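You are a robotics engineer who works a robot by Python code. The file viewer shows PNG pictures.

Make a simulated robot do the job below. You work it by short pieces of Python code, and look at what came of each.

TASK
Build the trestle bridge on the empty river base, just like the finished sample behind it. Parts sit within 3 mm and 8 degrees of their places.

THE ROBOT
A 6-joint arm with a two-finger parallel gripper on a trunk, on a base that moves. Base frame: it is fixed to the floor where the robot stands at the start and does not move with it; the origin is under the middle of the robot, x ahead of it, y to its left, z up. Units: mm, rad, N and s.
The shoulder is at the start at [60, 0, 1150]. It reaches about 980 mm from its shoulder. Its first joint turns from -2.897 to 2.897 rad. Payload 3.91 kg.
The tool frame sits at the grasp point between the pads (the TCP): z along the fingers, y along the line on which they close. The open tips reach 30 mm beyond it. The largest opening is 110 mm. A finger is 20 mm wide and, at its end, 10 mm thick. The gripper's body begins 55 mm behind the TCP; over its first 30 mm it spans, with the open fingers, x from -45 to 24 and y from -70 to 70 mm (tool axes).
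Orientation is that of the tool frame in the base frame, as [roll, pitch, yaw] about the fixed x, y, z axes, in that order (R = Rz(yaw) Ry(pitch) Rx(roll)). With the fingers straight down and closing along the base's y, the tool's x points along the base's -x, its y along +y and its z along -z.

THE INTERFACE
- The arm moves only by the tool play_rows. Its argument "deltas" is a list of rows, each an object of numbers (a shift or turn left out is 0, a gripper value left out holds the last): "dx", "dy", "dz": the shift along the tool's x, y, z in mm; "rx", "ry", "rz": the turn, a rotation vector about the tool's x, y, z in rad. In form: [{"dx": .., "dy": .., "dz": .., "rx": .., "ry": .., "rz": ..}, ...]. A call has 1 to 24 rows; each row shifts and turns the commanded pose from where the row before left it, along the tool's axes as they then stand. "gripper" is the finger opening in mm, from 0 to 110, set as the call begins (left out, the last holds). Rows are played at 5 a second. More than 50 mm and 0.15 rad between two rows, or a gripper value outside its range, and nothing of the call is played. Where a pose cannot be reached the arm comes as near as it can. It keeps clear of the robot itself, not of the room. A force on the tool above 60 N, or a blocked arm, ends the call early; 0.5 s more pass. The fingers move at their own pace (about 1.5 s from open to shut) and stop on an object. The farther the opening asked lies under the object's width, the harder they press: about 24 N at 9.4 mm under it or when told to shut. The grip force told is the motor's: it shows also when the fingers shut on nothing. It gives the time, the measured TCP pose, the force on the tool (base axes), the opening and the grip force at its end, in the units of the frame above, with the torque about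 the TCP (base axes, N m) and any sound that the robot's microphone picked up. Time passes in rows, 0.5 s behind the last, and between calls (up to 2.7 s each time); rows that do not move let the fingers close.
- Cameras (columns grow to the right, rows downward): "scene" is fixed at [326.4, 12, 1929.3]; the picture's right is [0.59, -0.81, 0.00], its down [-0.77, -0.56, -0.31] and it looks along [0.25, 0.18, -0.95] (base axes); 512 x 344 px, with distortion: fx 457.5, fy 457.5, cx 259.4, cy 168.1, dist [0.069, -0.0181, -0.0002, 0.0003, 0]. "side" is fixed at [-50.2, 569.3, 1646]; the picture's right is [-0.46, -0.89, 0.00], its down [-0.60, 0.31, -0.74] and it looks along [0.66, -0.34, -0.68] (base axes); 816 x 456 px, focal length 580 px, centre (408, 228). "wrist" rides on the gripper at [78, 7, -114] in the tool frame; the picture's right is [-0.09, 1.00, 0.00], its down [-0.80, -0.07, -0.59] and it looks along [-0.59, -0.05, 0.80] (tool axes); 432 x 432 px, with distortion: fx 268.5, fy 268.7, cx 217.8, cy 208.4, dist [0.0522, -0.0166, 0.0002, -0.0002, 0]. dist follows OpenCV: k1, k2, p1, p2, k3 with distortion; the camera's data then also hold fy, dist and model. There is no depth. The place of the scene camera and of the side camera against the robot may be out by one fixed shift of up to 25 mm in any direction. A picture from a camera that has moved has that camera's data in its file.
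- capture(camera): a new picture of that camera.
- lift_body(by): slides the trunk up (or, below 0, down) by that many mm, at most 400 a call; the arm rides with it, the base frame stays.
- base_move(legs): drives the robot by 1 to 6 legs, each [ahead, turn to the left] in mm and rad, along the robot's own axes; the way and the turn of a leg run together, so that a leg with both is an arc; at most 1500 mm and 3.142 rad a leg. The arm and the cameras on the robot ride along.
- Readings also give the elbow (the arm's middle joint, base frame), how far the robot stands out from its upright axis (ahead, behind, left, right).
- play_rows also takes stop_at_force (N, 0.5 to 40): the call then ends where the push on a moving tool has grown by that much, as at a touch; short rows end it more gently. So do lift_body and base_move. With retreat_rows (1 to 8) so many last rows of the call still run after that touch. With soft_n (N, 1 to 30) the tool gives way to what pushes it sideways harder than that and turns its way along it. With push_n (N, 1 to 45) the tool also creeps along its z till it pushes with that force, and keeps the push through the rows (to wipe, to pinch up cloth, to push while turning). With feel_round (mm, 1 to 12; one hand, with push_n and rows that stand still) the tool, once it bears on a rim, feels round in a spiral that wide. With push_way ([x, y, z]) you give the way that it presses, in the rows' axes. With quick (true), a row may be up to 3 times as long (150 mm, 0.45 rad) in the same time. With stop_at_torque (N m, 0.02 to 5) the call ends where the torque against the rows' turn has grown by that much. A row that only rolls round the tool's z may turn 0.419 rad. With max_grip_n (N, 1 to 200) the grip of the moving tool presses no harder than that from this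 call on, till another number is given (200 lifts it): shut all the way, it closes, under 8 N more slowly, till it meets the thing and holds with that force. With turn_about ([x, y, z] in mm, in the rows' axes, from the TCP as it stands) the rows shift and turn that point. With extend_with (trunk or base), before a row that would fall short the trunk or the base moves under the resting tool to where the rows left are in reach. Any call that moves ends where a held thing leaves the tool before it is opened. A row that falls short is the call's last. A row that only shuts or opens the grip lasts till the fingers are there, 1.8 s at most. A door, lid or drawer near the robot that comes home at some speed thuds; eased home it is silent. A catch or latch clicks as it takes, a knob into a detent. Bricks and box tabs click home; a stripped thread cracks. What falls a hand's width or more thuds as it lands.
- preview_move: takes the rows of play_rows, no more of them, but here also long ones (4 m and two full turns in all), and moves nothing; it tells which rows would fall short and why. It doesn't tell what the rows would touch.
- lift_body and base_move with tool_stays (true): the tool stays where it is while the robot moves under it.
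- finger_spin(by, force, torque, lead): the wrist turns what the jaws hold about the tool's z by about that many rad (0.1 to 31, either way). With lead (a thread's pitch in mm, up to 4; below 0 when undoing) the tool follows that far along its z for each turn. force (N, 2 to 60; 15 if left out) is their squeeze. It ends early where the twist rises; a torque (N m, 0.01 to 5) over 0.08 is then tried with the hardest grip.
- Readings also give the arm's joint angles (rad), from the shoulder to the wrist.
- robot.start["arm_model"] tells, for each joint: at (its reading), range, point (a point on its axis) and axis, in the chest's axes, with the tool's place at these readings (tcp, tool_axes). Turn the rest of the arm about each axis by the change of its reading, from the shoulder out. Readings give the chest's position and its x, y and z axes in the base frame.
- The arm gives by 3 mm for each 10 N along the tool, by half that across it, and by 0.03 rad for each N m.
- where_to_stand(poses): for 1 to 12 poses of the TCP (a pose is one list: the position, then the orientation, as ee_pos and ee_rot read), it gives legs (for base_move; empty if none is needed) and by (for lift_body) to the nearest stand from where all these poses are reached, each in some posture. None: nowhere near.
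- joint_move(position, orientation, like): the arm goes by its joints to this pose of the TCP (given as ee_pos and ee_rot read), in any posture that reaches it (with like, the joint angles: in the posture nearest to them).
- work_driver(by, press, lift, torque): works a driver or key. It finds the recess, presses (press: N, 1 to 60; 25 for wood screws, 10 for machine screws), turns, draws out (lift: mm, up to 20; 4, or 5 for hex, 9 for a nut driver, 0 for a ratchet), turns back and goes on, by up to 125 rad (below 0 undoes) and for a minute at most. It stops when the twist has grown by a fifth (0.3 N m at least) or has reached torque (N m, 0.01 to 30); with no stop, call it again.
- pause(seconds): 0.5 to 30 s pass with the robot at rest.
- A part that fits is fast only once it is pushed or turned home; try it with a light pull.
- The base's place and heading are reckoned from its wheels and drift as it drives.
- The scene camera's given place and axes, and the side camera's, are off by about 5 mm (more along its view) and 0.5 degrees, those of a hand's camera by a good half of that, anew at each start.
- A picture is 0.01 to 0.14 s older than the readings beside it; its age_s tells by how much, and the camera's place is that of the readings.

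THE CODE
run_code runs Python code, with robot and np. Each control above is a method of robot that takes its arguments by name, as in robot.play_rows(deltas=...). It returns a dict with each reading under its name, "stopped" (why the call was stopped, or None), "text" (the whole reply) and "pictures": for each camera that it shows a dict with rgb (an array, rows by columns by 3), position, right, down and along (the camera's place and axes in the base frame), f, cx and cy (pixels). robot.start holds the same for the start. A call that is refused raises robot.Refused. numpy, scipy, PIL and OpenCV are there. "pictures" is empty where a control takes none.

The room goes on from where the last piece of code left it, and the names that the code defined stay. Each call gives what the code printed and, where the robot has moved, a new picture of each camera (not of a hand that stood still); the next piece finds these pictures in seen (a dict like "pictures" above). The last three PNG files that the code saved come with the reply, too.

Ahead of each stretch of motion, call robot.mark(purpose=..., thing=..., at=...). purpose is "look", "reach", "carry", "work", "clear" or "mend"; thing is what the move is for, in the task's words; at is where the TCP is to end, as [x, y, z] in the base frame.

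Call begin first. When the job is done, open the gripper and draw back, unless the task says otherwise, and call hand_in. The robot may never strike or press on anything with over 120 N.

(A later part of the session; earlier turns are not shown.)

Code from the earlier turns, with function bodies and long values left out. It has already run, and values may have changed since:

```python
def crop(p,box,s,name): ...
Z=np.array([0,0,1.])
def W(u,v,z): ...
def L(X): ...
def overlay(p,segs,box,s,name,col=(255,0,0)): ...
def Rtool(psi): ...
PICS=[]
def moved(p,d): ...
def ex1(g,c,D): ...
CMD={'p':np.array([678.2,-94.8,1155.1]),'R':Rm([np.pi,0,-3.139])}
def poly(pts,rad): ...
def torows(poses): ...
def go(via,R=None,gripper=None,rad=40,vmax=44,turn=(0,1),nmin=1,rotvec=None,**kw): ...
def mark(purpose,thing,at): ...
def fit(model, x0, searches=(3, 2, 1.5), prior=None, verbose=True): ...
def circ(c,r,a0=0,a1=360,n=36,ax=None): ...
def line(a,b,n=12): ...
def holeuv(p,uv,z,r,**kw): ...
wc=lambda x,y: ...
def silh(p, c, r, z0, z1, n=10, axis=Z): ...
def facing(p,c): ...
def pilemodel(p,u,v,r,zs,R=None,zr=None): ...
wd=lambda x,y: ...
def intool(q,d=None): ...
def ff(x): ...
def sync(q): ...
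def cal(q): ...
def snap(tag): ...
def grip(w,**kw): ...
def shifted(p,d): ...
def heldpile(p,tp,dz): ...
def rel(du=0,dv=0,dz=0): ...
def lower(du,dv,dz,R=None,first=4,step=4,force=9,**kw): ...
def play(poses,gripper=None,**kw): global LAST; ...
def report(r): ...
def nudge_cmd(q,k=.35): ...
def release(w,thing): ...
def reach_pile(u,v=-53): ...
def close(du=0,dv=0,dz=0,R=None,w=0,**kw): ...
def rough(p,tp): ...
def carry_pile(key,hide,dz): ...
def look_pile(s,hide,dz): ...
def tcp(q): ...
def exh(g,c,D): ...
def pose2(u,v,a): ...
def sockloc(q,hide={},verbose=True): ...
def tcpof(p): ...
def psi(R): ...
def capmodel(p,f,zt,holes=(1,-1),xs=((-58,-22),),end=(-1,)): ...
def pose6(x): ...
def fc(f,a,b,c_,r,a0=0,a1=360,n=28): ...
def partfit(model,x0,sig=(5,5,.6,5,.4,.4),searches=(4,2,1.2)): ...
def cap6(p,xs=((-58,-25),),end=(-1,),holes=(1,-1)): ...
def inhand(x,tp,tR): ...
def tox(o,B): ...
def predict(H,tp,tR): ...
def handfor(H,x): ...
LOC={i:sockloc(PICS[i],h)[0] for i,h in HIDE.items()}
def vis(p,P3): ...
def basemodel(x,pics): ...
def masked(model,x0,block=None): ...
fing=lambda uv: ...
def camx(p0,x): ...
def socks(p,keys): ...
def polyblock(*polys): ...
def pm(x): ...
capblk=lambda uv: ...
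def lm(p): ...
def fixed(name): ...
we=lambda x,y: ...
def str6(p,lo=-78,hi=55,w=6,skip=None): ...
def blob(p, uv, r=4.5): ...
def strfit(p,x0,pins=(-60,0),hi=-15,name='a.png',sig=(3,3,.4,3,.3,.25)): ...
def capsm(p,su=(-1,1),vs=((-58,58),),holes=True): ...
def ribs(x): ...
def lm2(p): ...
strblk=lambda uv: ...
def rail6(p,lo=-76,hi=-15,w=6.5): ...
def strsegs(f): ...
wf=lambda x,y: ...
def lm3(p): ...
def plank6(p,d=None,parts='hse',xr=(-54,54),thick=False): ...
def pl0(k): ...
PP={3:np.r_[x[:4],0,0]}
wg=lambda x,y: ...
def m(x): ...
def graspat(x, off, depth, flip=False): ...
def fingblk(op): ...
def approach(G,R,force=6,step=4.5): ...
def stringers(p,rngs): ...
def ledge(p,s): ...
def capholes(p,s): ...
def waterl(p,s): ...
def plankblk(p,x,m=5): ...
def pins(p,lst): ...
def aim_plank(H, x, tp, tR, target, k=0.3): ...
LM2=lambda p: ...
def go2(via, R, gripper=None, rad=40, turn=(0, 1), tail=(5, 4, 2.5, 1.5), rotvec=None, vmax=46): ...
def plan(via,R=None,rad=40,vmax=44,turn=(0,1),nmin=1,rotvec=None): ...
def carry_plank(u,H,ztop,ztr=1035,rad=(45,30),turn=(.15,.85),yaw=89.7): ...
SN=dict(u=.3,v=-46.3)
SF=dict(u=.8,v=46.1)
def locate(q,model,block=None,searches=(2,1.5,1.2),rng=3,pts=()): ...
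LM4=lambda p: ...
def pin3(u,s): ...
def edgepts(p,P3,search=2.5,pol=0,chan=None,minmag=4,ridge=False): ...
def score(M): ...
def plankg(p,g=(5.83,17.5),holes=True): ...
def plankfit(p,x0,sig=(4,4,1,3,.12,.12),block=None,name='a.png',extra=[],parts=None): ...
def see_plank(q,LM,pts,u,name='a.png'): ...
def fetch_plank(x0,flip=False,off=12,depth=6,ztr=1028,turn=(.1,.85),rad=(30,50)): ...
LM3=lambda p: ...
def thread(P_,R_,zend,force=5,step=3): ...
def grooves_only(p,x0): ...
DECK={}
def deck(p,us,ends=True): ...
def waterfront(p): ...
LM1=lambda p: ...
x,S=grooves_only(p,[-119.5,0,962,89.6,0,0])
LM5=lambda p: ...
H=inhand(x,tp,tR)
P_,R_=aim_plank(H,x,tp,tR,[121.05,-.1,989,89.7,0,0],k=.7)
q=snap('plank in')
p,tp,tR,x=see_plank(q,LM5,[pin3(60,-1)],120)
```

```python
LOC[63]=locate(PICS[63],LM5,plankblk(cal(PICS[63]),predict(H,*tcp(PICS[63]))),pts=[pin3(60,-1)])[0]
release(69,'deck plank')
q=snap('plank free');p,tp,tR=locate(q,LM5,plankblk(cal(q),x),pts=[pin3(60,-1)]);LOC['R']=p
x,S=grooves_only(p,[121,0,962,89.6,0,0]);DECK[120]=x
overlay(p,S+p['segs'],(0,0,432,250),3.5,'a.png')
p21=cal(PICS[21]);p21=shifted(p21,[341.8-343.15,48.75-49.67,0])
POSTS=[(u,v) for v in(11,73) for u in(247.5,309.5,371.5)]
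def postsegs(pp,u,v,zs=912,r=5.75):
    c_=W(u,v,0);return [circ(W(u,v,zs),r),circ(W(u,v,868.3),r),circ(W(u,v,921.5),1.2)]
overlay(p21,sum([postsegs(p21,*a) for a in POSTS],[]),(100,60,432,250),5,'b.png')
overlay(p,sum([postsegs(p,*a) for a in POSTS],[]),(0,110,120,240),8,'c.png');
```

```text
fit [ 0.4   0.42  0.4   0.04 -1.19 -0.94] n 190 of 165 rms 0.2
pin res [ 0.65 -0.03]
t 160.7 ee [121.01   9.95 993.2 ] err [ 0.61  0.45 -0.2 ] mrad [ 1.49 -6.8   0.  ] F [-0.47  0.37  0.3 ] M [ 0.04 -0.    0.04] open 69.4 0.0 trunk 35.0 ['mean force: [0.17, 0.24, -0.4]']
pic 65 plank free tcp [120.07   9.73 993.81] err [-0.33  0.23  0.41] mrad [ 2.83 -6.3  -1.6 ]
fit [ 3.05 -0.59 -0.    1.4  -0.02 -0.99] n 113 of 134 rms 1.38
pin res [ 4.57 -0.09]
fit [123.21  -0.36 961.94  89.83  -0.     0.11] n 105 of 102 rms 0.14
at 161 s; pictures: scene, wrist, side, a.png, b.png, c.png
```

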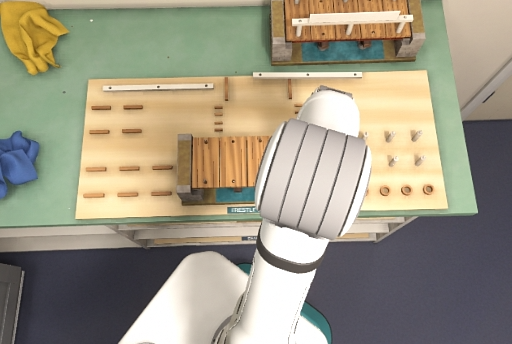

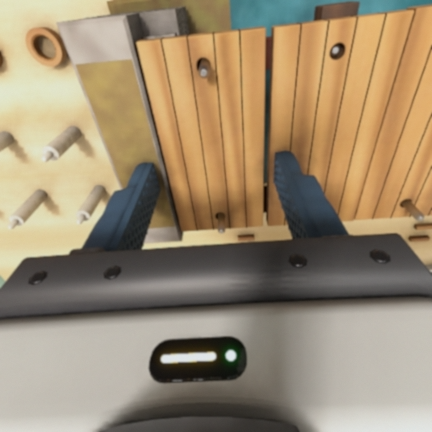

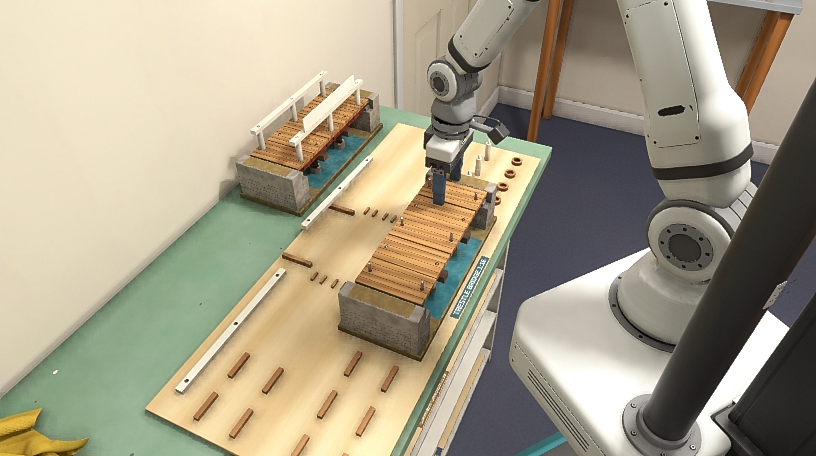

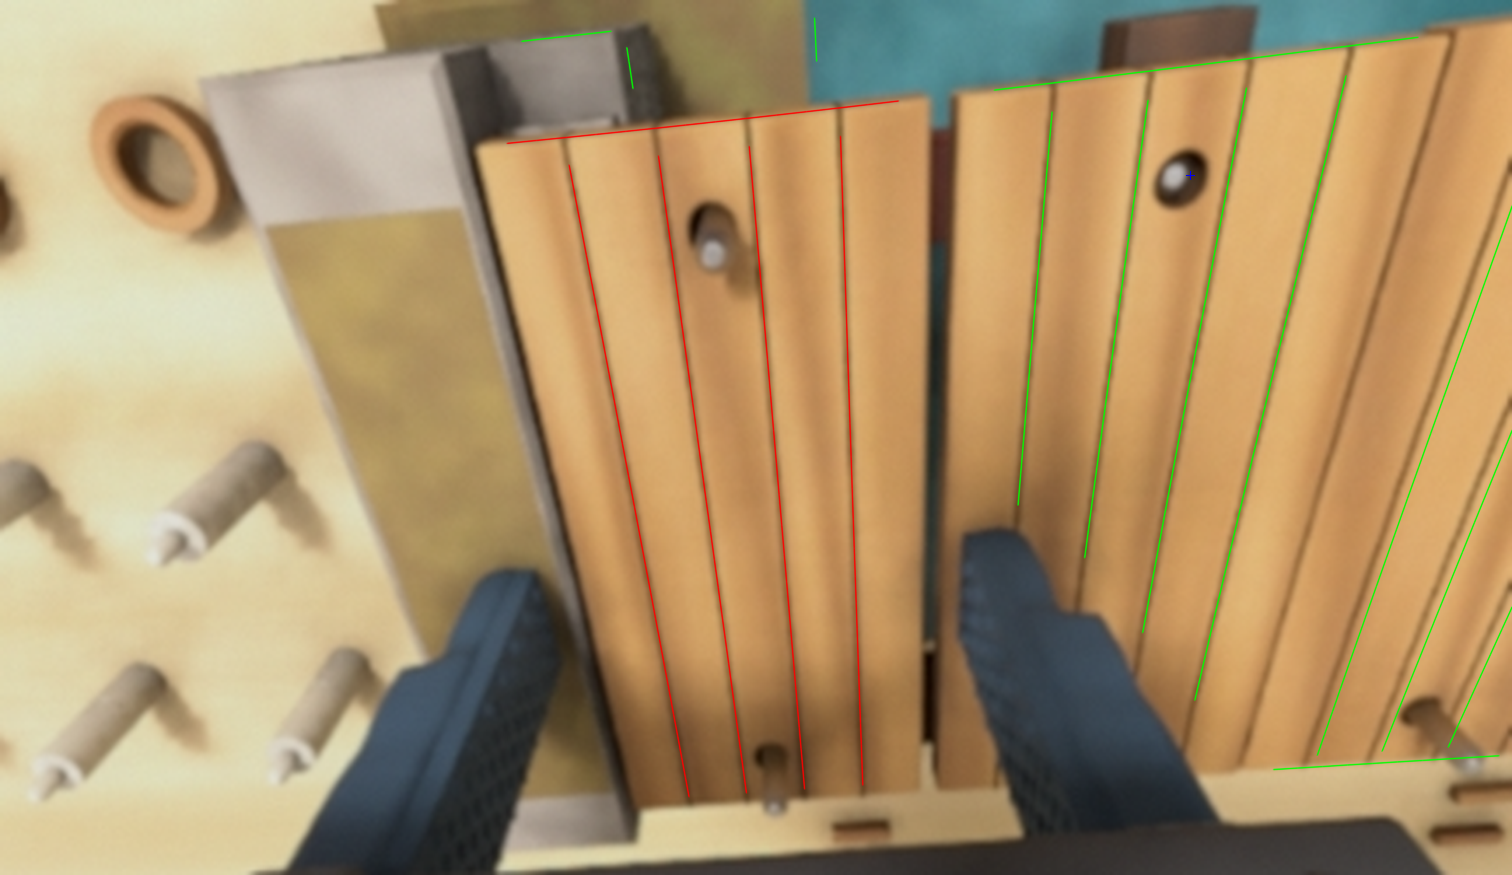

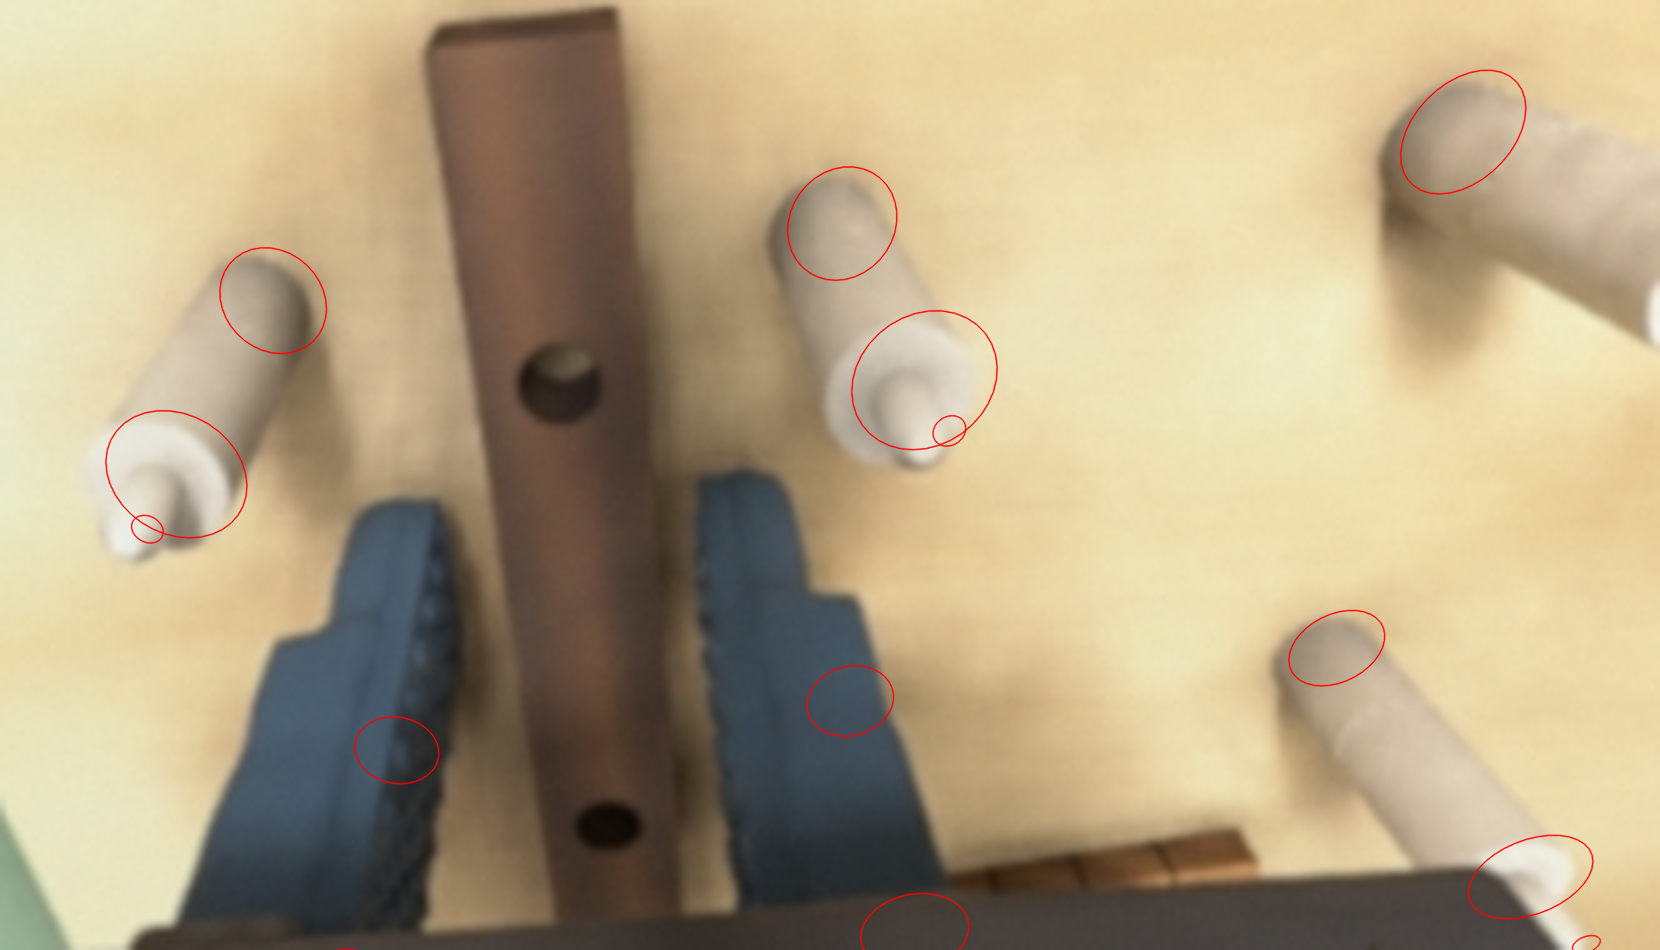

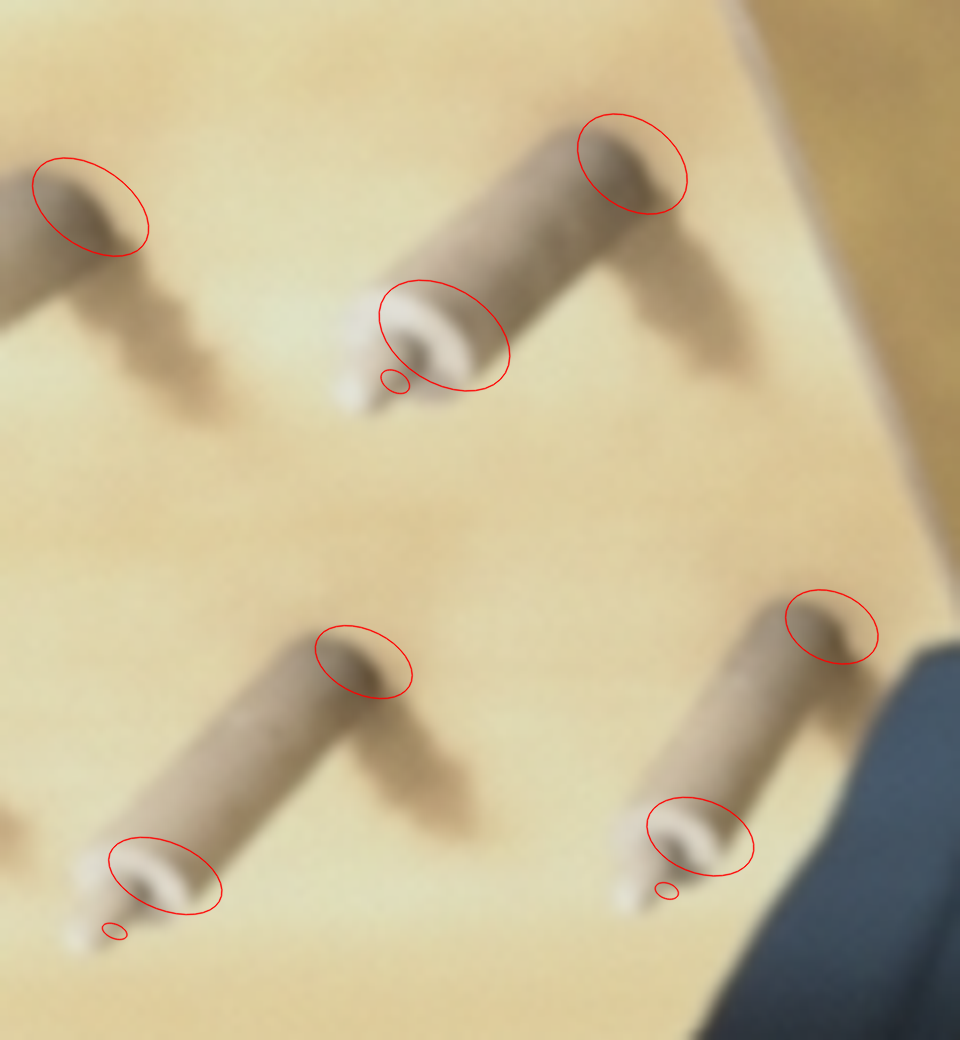

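```python
print(CMD, L(CMD['p']), psi(CMD['R']))
print(POSTS)
from PIL import Image
ps=fixed('side'); pc=fixed('scene')
Image.fromarray(ps['rgb']).resize((1632,912),Image.LANCZOS).save('side.png')
Image.fromarray(pc['rgb']).resize((1536,1032),Image.LANCZOS).save('scene.png')
```

```text
{'p': array([675.27, 134.8 , 993.4 ]), 'R': array([[-0.79, -0.61,  0.01],
       [-0.61,  0.79,  0.01],
       [-0.01,  0.  , -1.  ]])} [120.4   9.5 993.4] 269.7800592228503
[(247.5, 11), (309.5, 11), (371.5, 11), (247.5, 73), (309.5, 73), (371.5, 73)]
at 161 s; pictures: side.png, scene.png
```

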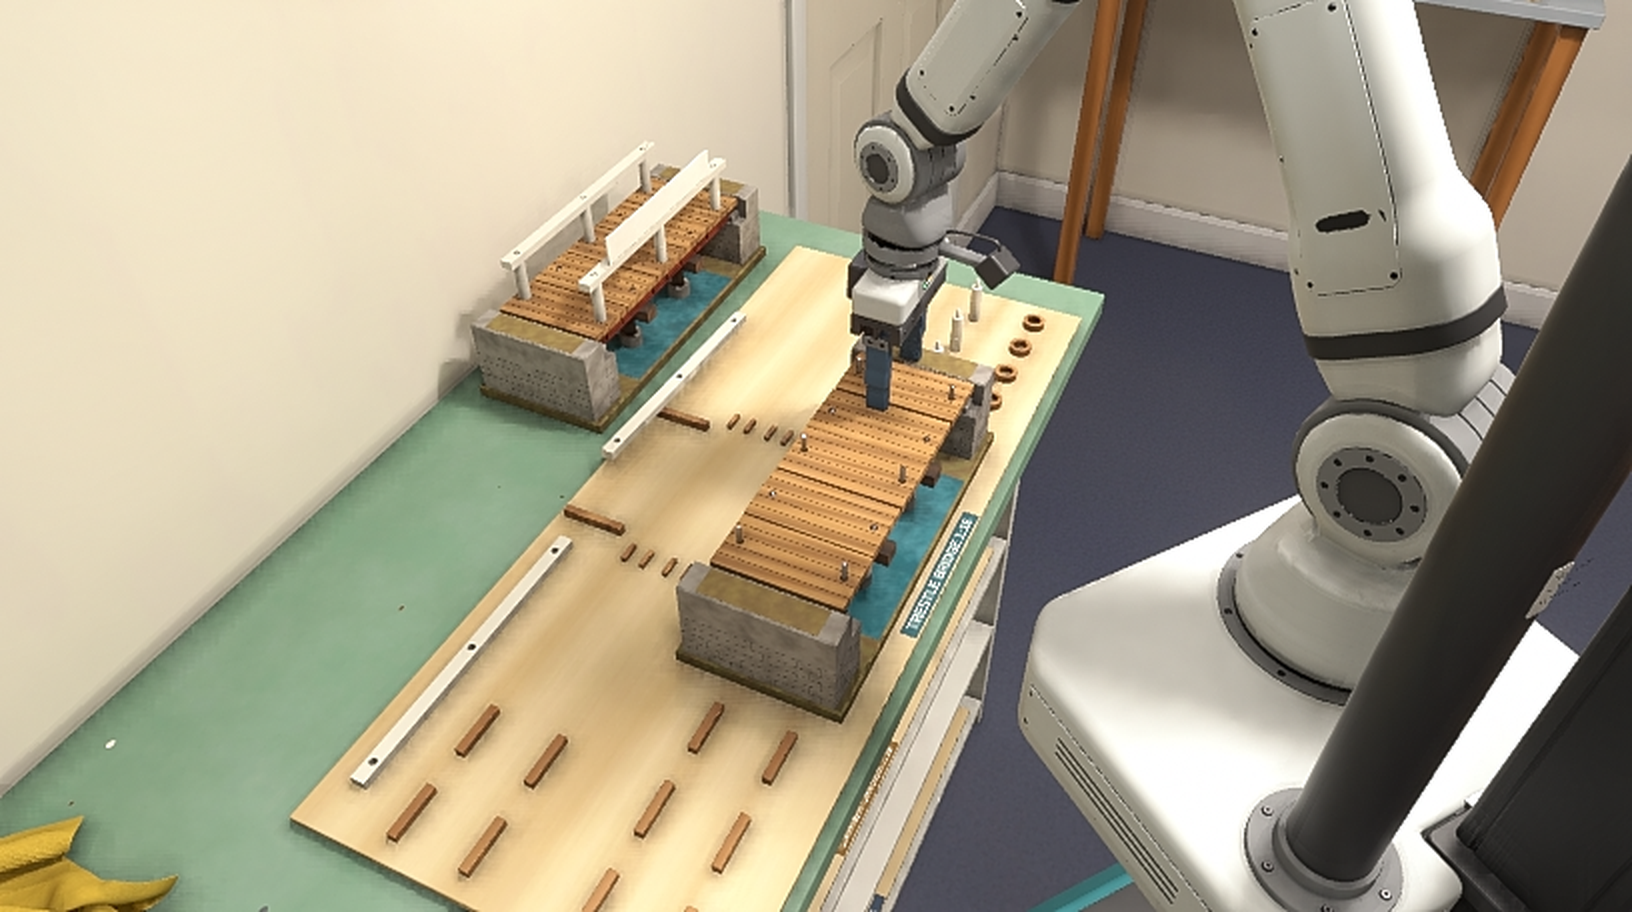

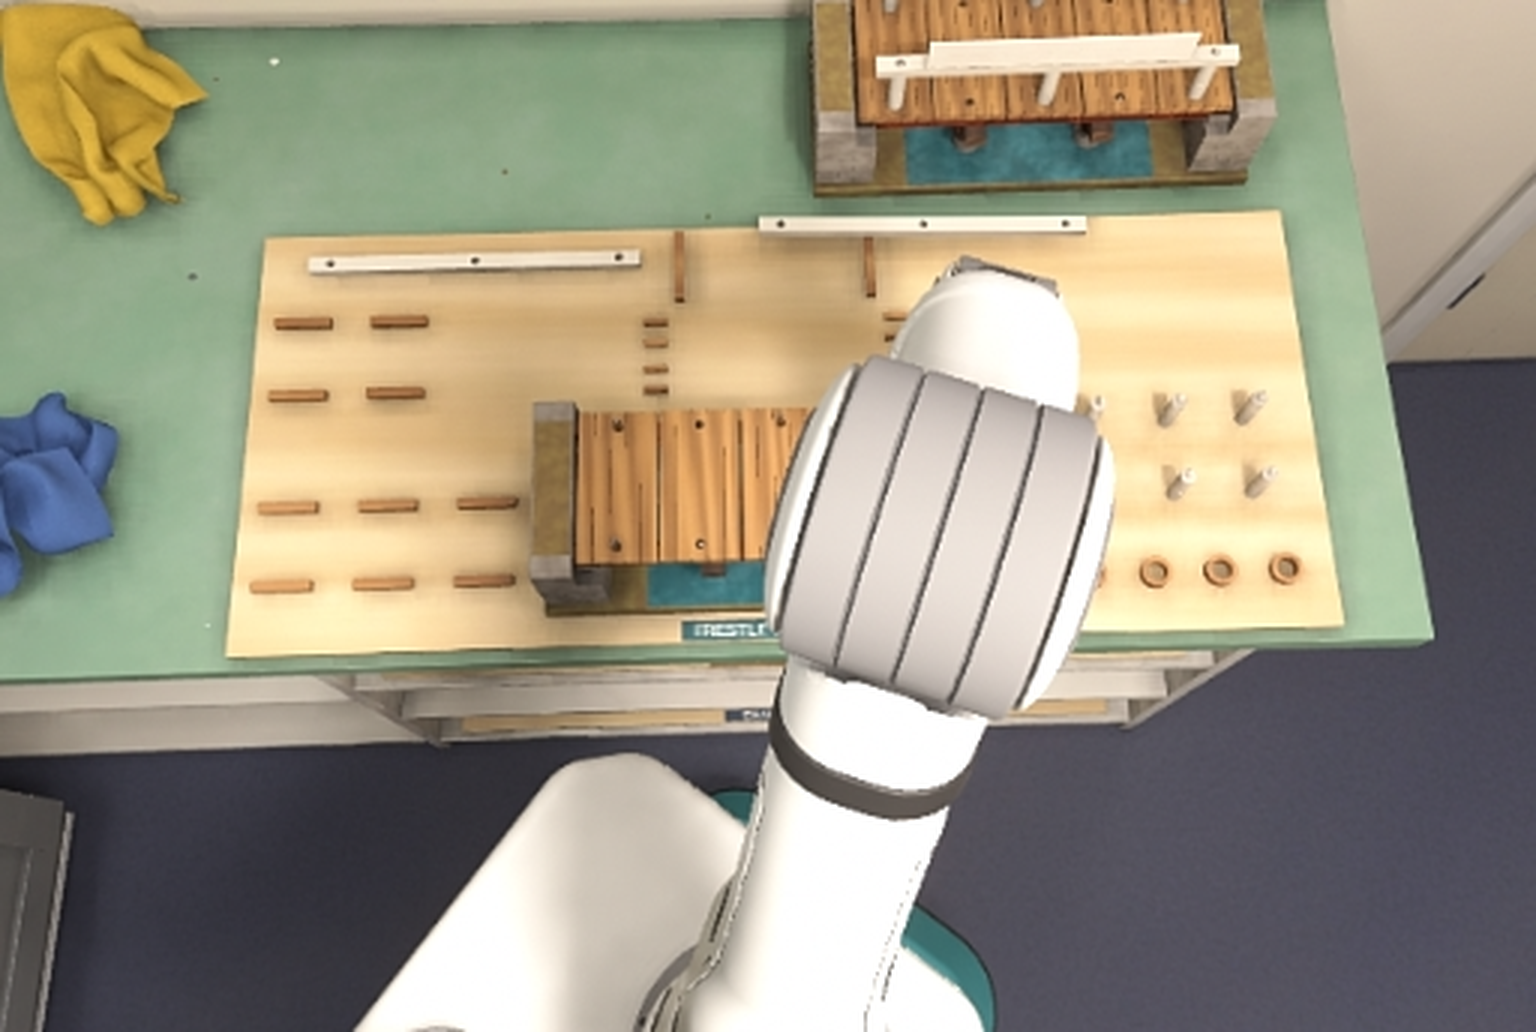

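```python
for i,q in enumerate(PICS):
    tp,tR=tcp(q);print(i,q.get('tag'),L(tp).round(1),round(psi(tR),1))
print(SN,SF)
```

```text
0 start [ 173.6 -296.1 1157.3] 232.0
1 drive [ 302.2 -128.1 1156.8] 232.2
2 pile1 pre [237.8 -54.  955.3] 269.3
3 pile1 at [241.9 -50.9 918. ] 269.4
4 pile1 held [240.5 -52.1 918.5] 269.5
5 now [240.5 -52.1 918.5] 269.5
6 pile1 over [ 51.6  29.4 962. ] 269.5
7 pile1 in [ 52.   30.3 930.8] 269.5
8 pile at [291.2 -51.3 915.7] 270.2
9 pile held [290.8 -51.2 918.1] 270.1
10 pile over [-52.7  28.2 956.6] 270.1
11 pile2 in [-51.5  30.8 932.3] 270.1
12 pile at [338.4 -52.8 917.4] 269.6
13 pile held [339.  -54.3 918.2] 269.6
14 pile over [ 52.3 -29.9 957.5] 269.6
15 pile over [ 52.4 -29.3 957.6] 269.6
16 pile3 in [ 51.1 -29.6 930. ] 269.6
17 pile at [389.3 -54.5 914.7] 269.6
18 pile held [388.6 -52.9 917.2] 269.6
19 pile over [-51.5 -29.  957.2] 269.7
20 pile4 in [-52.1 -29.5 931. ] 269.6
21 cap2 at [344.1  44.8 903.8] 267.5
22 cap2 held [341.6  44.2 903.3] 267.7
23 cap2 over [-53.3  -5.2 970.3] 269.7
24 cap2 on [-51.7  -3.7 956.2] 269.6
25 cap1 at [314.2 -80.7 906.3] 179.9
26 cap1 held [312.9 -82.5 900.1] 179.9
27 cap1 over [ 51.8  10.1 971.7] 269.3
28 cap1 on [ 51.3  10.  954.9] 269.6
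29 strF pre [-241.4  222.3  933. ] 181.5
30 strF held [-241.4  221.8  900.3] 181.6
31 strF over [ -0.1 -45.3 998.2] 180.1
32 strF low [  0.6 -46.9 977.7] 180.1
33 strF on [ -1.6 -46.  968.6] 180.1
34 strN free [ -1.5 -45.9 968.5] 180.0
35 railN pre [-10.6  94.6 922.1] 180.0
36 railN held [ -9.7  96.3 899.9] 180.0
37 railN aside [-250.2  230.7  899.9] 180.1
38 str2 at [-260.7  190.3  901.3] 180.5
39 str2 held [-260.8  190.6  901.6] 180.5
40 str2 over [ -0.7  44.2 999.8] 180.1
41 str2 on [  0.1  46.7 973.3] 179.6
42 pl2 pre [-283.6  131.4  925.7] 171.5
43 pl2 held [-285.   130.4  905.5] 171.4
44 plank over [-58.4  22.1 997.1] 269.3
45 plank low [-58.   21.5 995.8] 269.3
46 plank on [-60.4  21.6 985.7] 268.9
47 plank at [182.5 188.3 901.3] 193.5
48 plank held [181.3 190.6 901.5] 193.5
49 plank over [ 60.3  10.8 998.7] 269.5
50 plank on [ 62.1  11.6 987.6] 269.5
51 plank at [  2.9 168.1 901.3] 336.7
52 plank held [  3.  168.2 900.9] 336.7
53 plank over [   1.1   10.5 1014.4] 269.7
54 plank in [  0.7  10.4 993.5] 269.7
55 plank free [  0.6  10.4 993.5] 269.7
56 plank at [-268.2    2.9  909.3] 266.3
57 plank held [-268.     2.1  909.5] 266.3
58 plank over [-119.3    8.4 1016.3] 269.4
59 plank in [-118.6    7.2  995.8] 269.5
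60 plank free [-119.9    8.3  993.1] 269.5
61 plank at [280.6 172.9 902. ] 275.2
62 plank held [279.8 172.6 902. ] 275.3
63 plank over [ 120.9    9.4 1016.3] 269.7
64 plank in [120.    9.8 993.8] 269.7
65 plank free [120.1   9.7 993.8] 269.7
{'u': 0.3, 'v': -46.3} {'u': 0.8, 'v': 46.1}
at 161 s; pictures: none, as the robot has not moved
```

```python
p=cal(PICS[65]);crop(p,(0,0,432,432),2.4,'a.png')
p=cal(PICS[21]);crop(p,(0,0,432,432),2.4,'b.png')
```

```text
at 161 s; pictures: a.png, b.png
```

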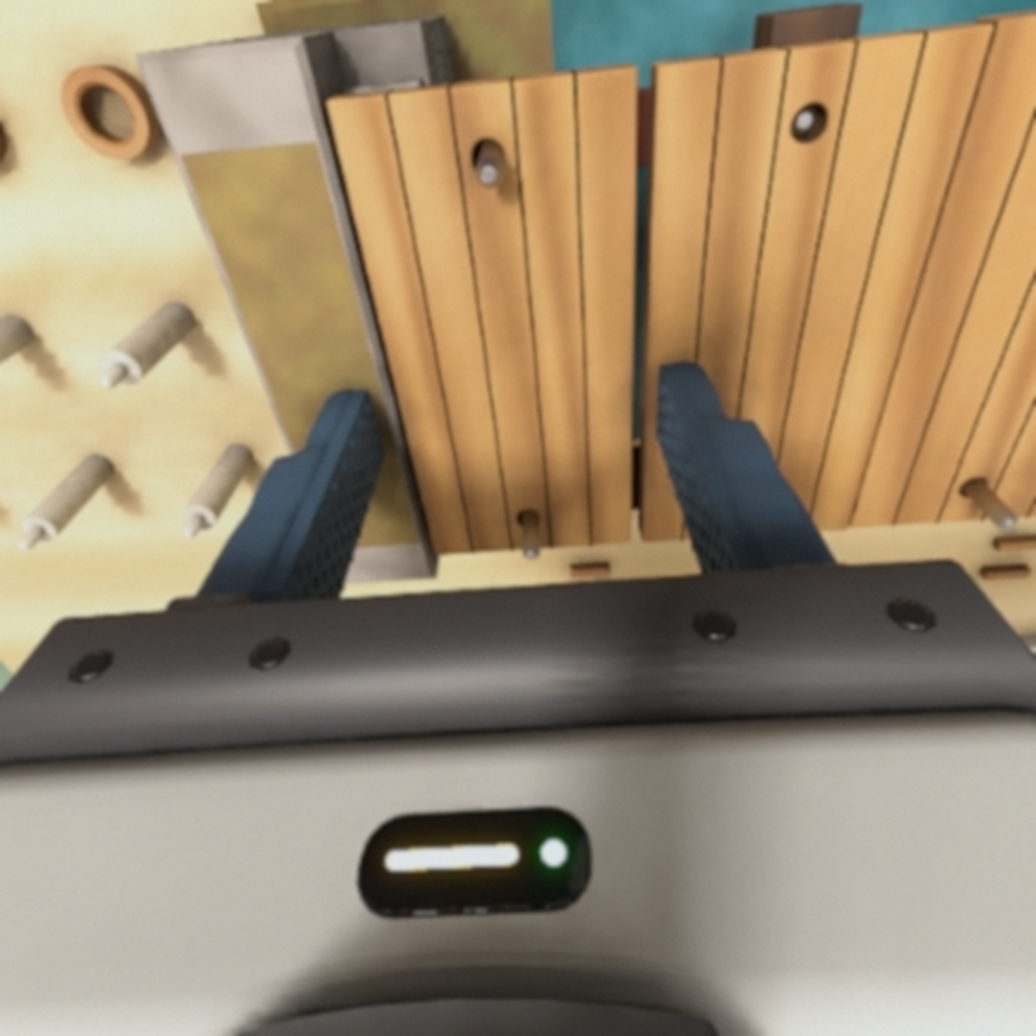

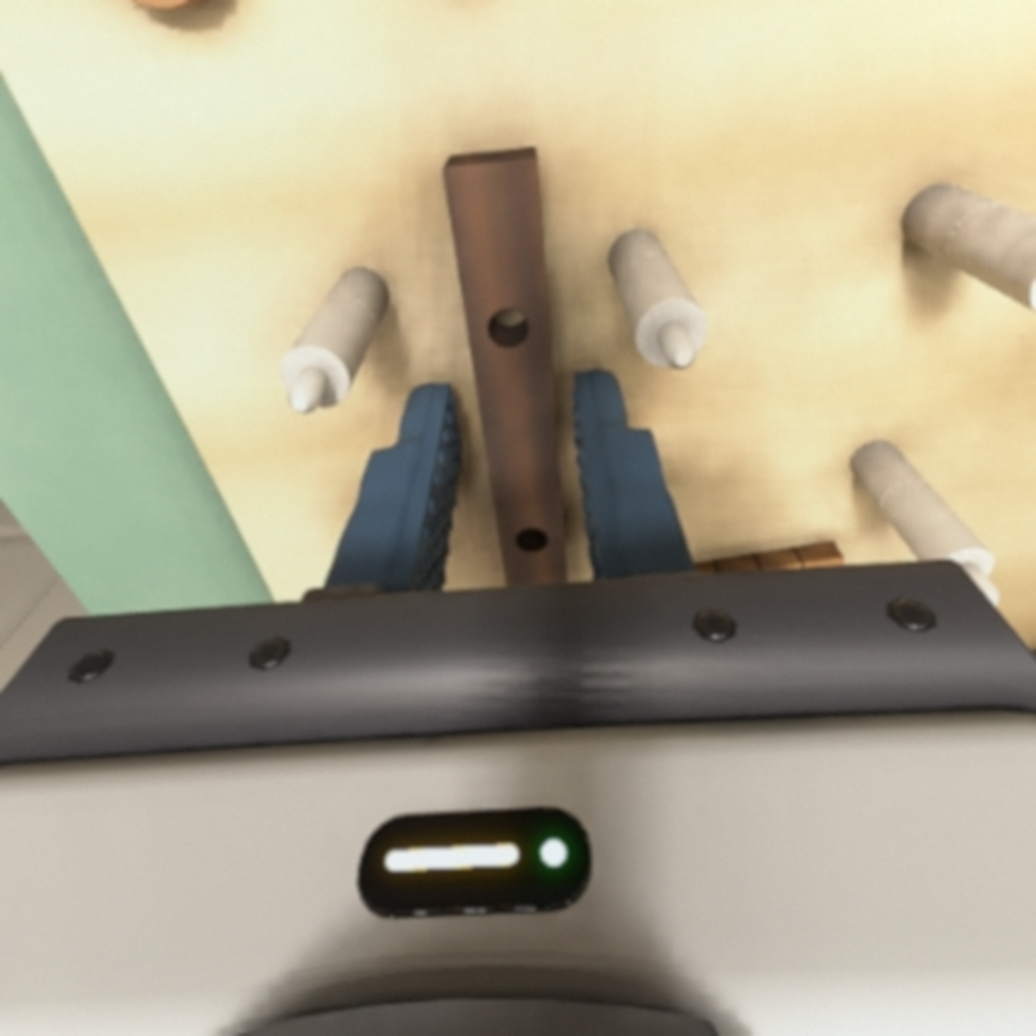

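```python
DECK[120]=np.array([121.3,-.35,962,89.8,0,0]);DECK[60]=np.array([59.8,-.1,962,89.9,0,0])
q=PICS[65]
p65,tp,tR=locate(q,lambda p:deck(p,[120,60]),fingblk(69));print(L(tp),psi(tR))
overlay(p65,p65['segs']+sum([postsegs(p65,u+1.2,v+.7) for u,v in POSTS],[])+[[pin3(120,1)],[pin3(120,-1)],[pin3(0,1)]],(0,0,432,260),3.5,'a.png')
p=cal(PICS[61]);overlay(p,sum([postsegs(p,u+1.2,v+.7) for u,v in POSTS],[]),(0,0,432,260),3.5,'b.png')
p=cal(PICS[21]);overlay(p,sum([postsegs(p,u+1.2,v+.7) for u,v in POSTS],[]),(0,0,432,260),3.5,'c.png')
```

```text
fit [ 0.89 -1.34 -0.77  7.38 -2.12 -0.78] n 185 of 181 rms 0.24
[121.26   9.21 993.64] 269.6497946923771
at 161 s; pictures: a.png, b.png, c.png
```

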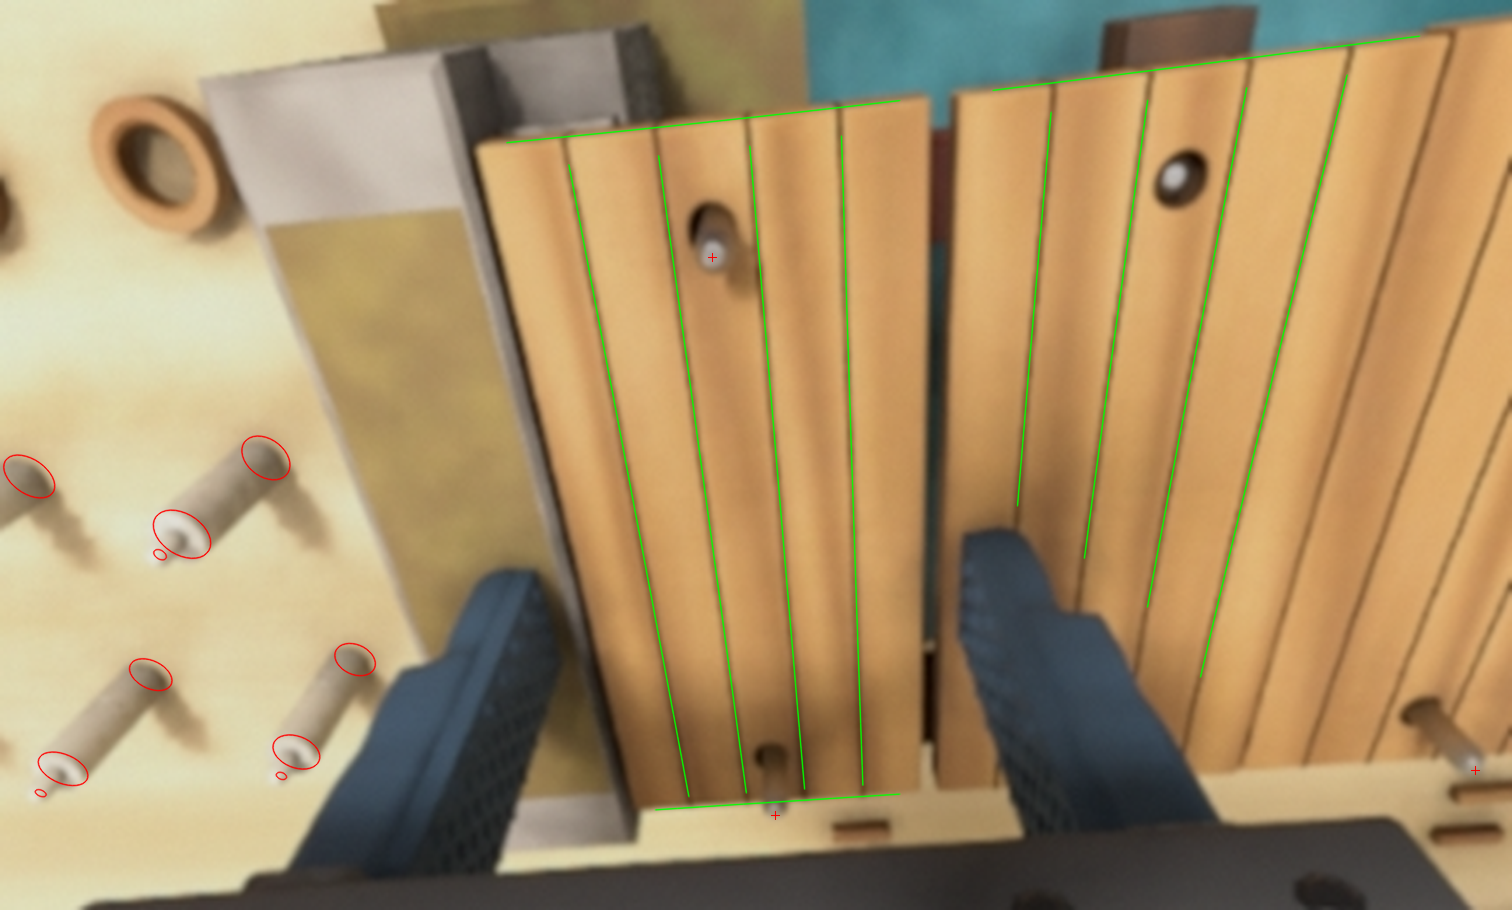

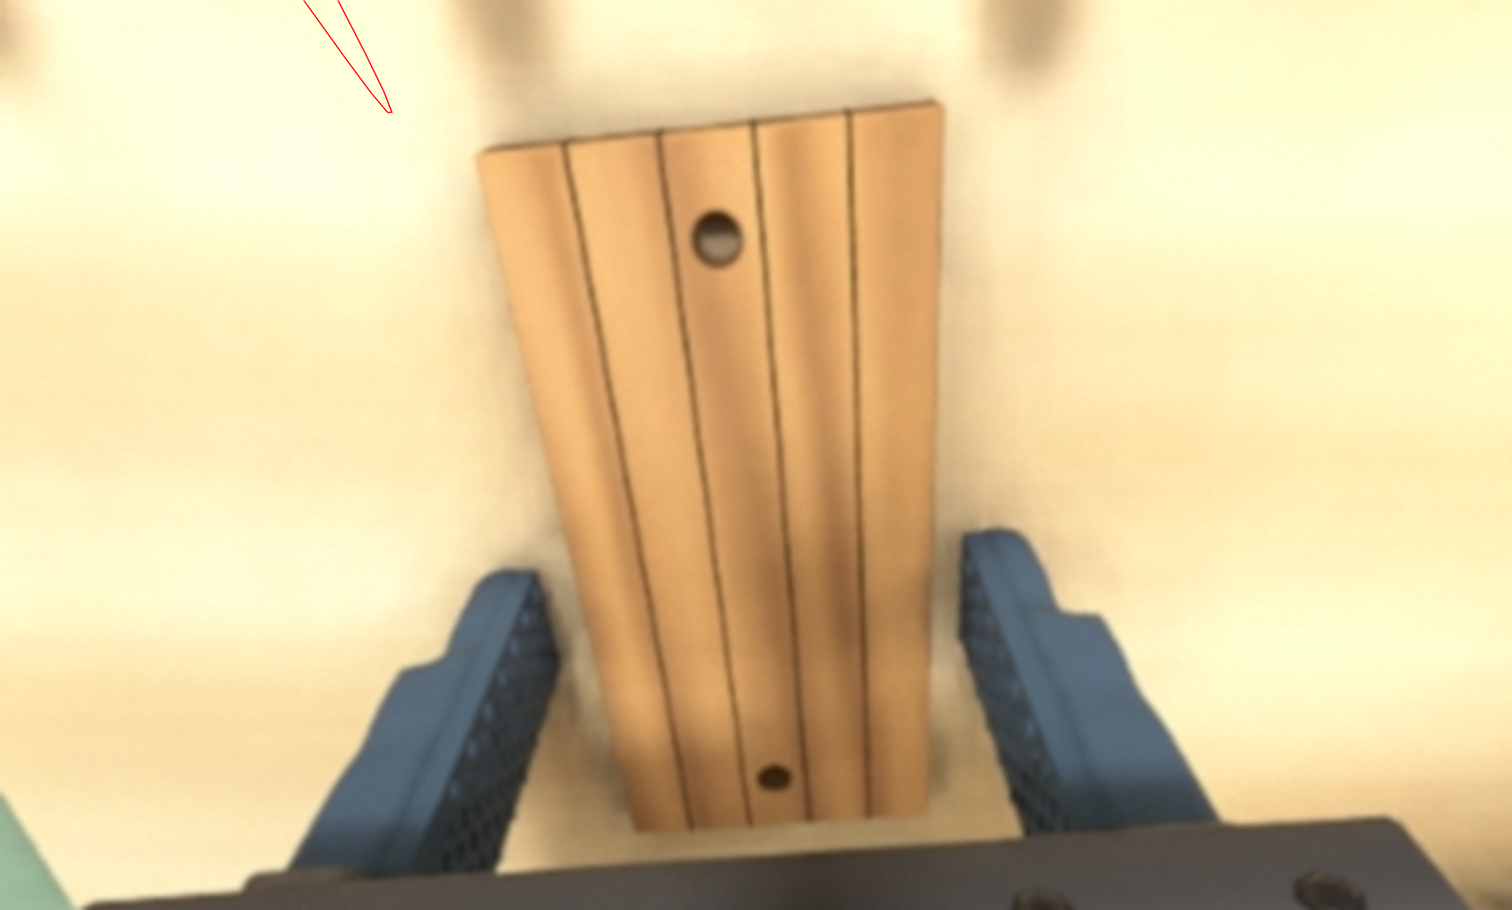

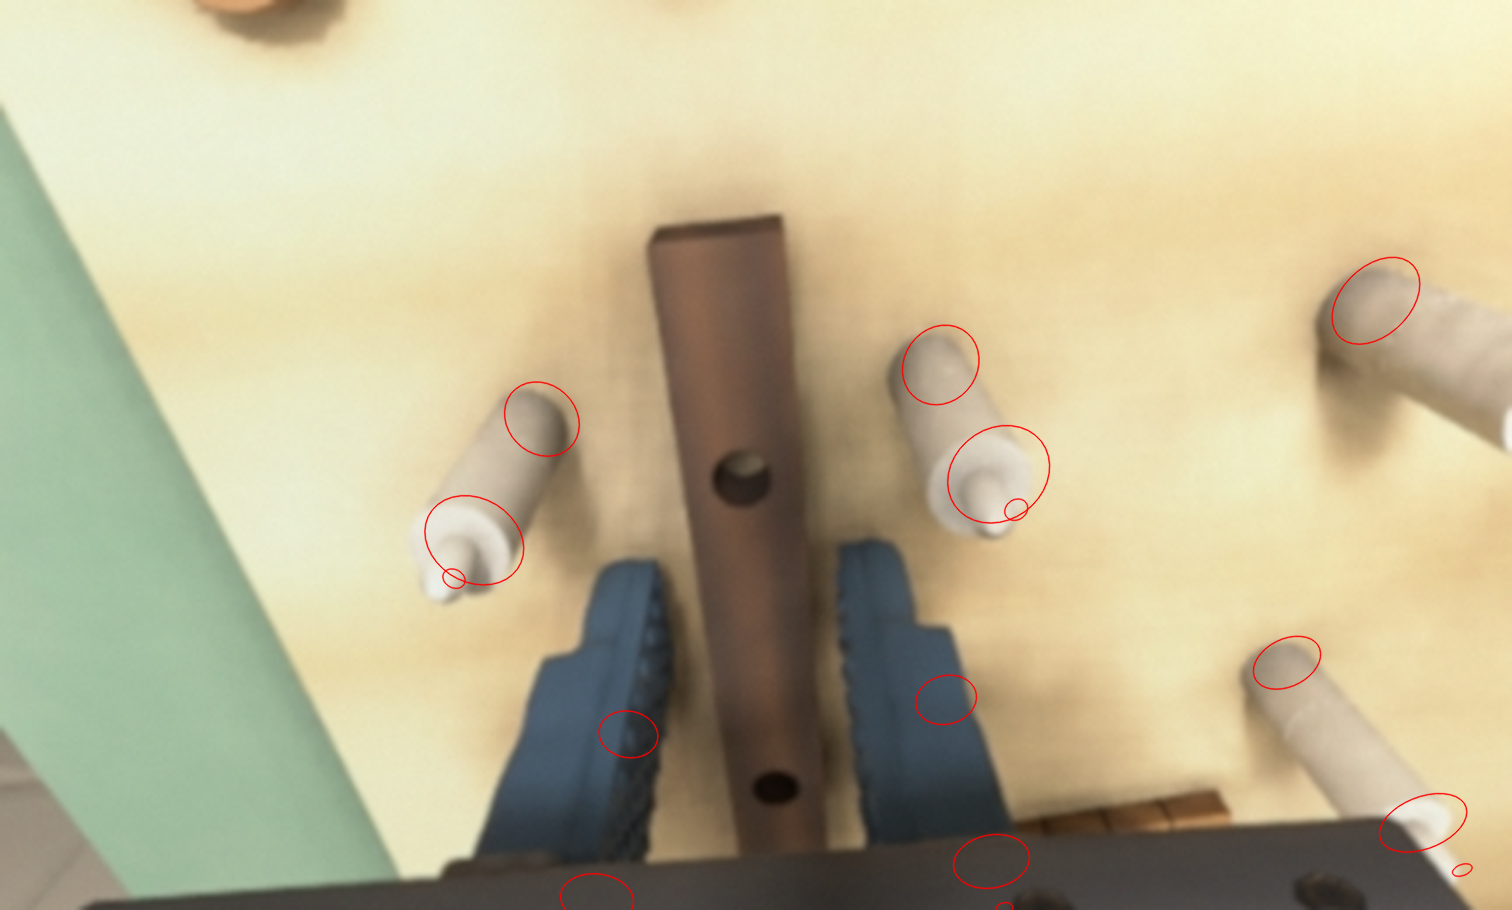

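```python
def postm(p,c,r=5.75,h=43.7,ax=Z,foot=True,top=True,z0=3):
    # c: foot centre (base frame)
    M=[(p,s_,dict(chan=[1,0,-1],minmag=3)) for s_ in silh(p,c,r,z0,h-3,14,ax)]
    a=facing(p,c)
    if foot:M.append((p,circ(c,r,a-65,a+65,10),dict(chan=[.5,.5,0],minmag=3)))
    if top:M.append((p,circ(c+ax*h,r,a-60,a+60,10),dict(chan=[0,0,1],minmag=4)))
    return M
for (u,v) in [(248.7,11.7),(248.7,73.7),(310.7,73.7)]:
    x=fit(masked(lambda x:postm(p65,W(x[0],x[1],868.3),x[2],x[3]),[u,v,5.75,43.7],fingblk(69)),[u,v,5.75,43.7],searches=(2,1.5))
p=cal(PICS[21])
for (u,v) in [(311.9,13),(373.9,13)]:
    x=fit(masked(lambda x:postm(p,W(x[0],x[1],868.3),x[2],x[3]),[u,v,5.75,43.7]),[u,v,5.75,43.7],searches=(3,2,1.5))
p=cal(PICS[22])
for (u,v) in [(310.9,12),(372.9,12)]:
    x=fit(masked(lambda x:postm(p,W(x[0],x[1],868.3),x[2],x[3]),[u,v,5.75,43.7]),[u,v,5.75,43.7],searches=(3,2,1.5))
overlay(p,[m[1] for m in postm(p,W(x[0],x[1],868.3),x[2],x[3])],(80,80,340,200),5,'a.png')
crop(PICS[21],(100,90,320,190),7,'b.png')
```

```text
fit [250.1   12.56   5.66  43.21] n 32 of 48 rms 0.3
fit [248.16  74.1    6.41 631.24] n 1 of 3 rms 0.0
fit [312.57  75.12   5.77  43.43] n 33 of 48 rms 0.28
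fit [312.74  12.85   5.98  43.56] n 48 of 48 rms 0.26
fit [374.74  12.8    5.92  43.64] n 45 of 48 rms 0.32
fit [311.22  12.24   6.01  44.1 ] n 47 of 48 rms 0.25
fit [373.58  12.38   5.95  43.92] n 48 of 48 rms 0.29
at 161 s; pictures: a.png, b.png
```

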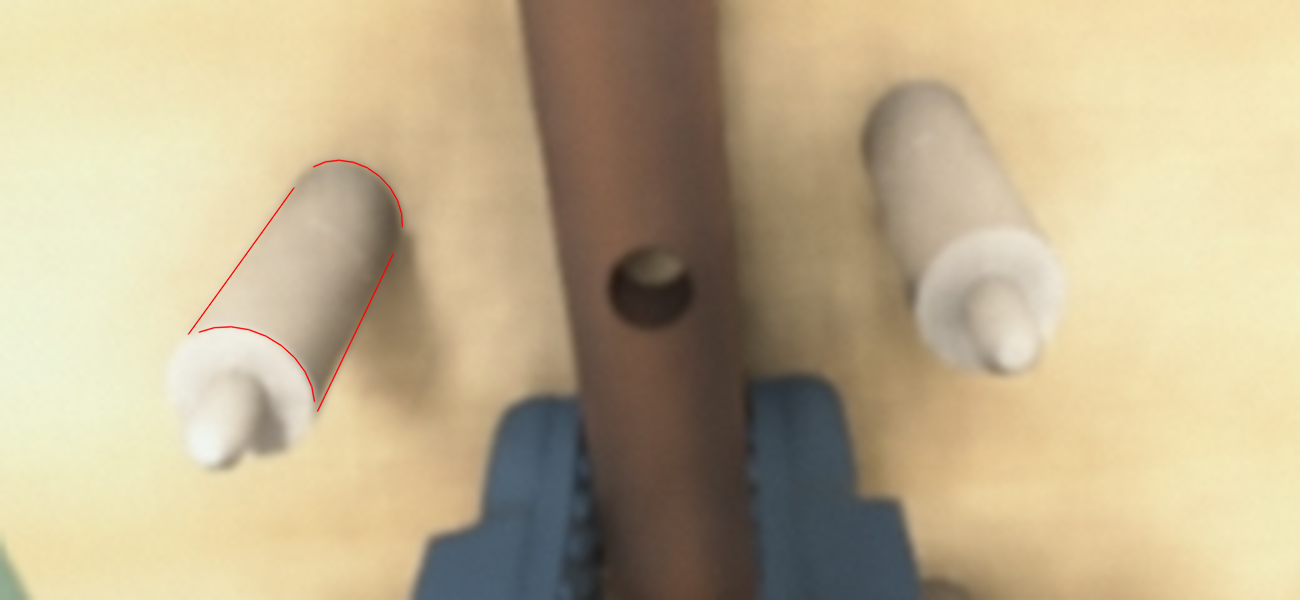

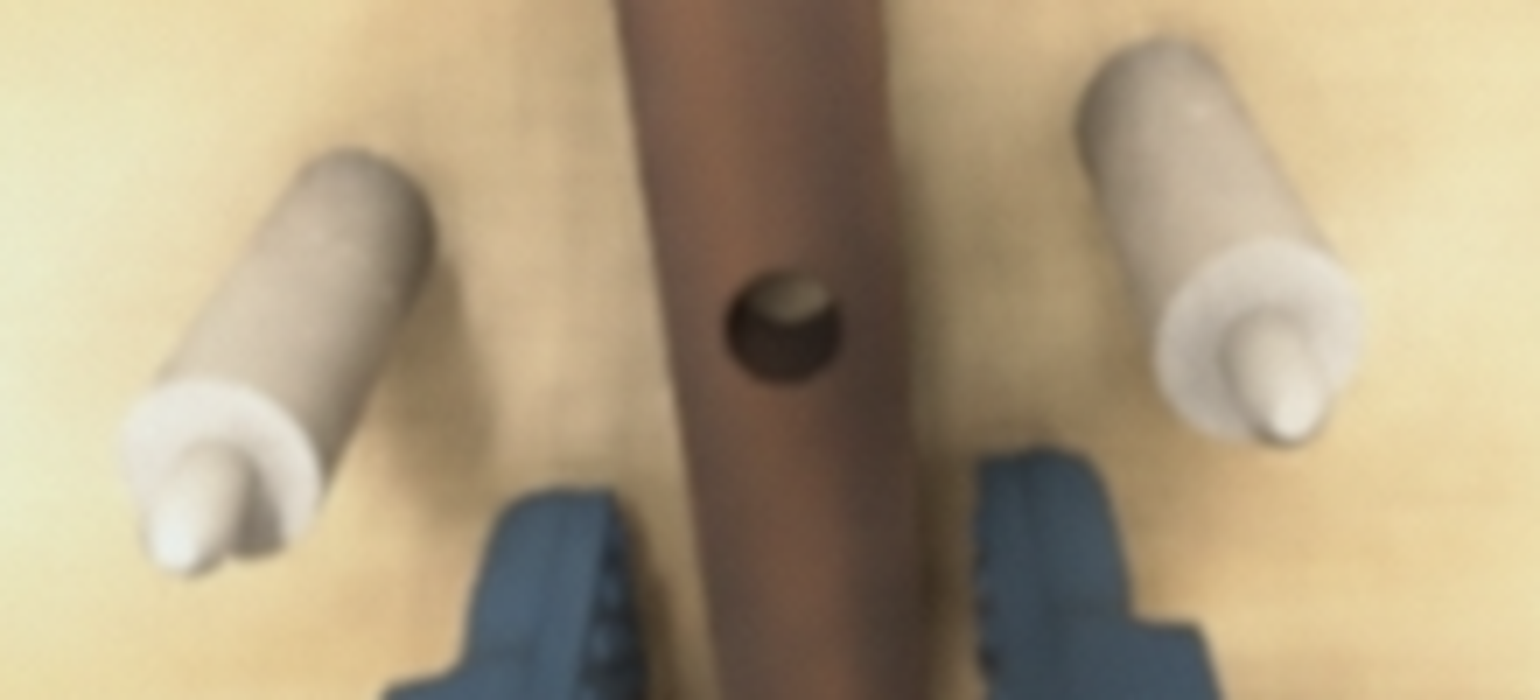

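```python
POSTS=[(250,74.5),(312,74.5),(374,74.5),(250,12.5),(312,12.5),(374,12.5)]
R270=Rtool(270);ZG=921.
u,v=POSTS[0]
mark('reach','post',W(u,v,ZG))
ok=go([rel(0,0,40),W(u,v,1033.4),W(u,v,972)],R270,rad=25)
q=snap('post pre');p=cal(q)
x=fit(masked(lambda x:postm(p,W(x[0],x[1],868.3),6,44),[u,v],fingblk(69)),[u,v],searches=(4,2,1.5))
overlay(p,[m[1] for m in postm(p,W(x[0],x[1],868.3),6,44)],(0,0,432,260),3.5,'a.png')
```

```text
t 162.7 ee [251.08  74.35 970.9 ] err [ 1.08 -0.15 -1.1 ] mrad [ 2.99 -4.6  -4.78] F [0.64 0.01 0.  ] M [ 0.04 -0.01 -0.01] open 69.4 0.1 trunk 35.0 []
pic 66 post pre tcp [250.77  74.82 971.66] err [ 0.77  0.32 -0.34] mrad [ 2.82 -4.67 -3.1 ]
fit [249.76  73.99] n 46 of 48 rms 0.27
at 163 s; pictures: scene, wrist, side, a.png
```

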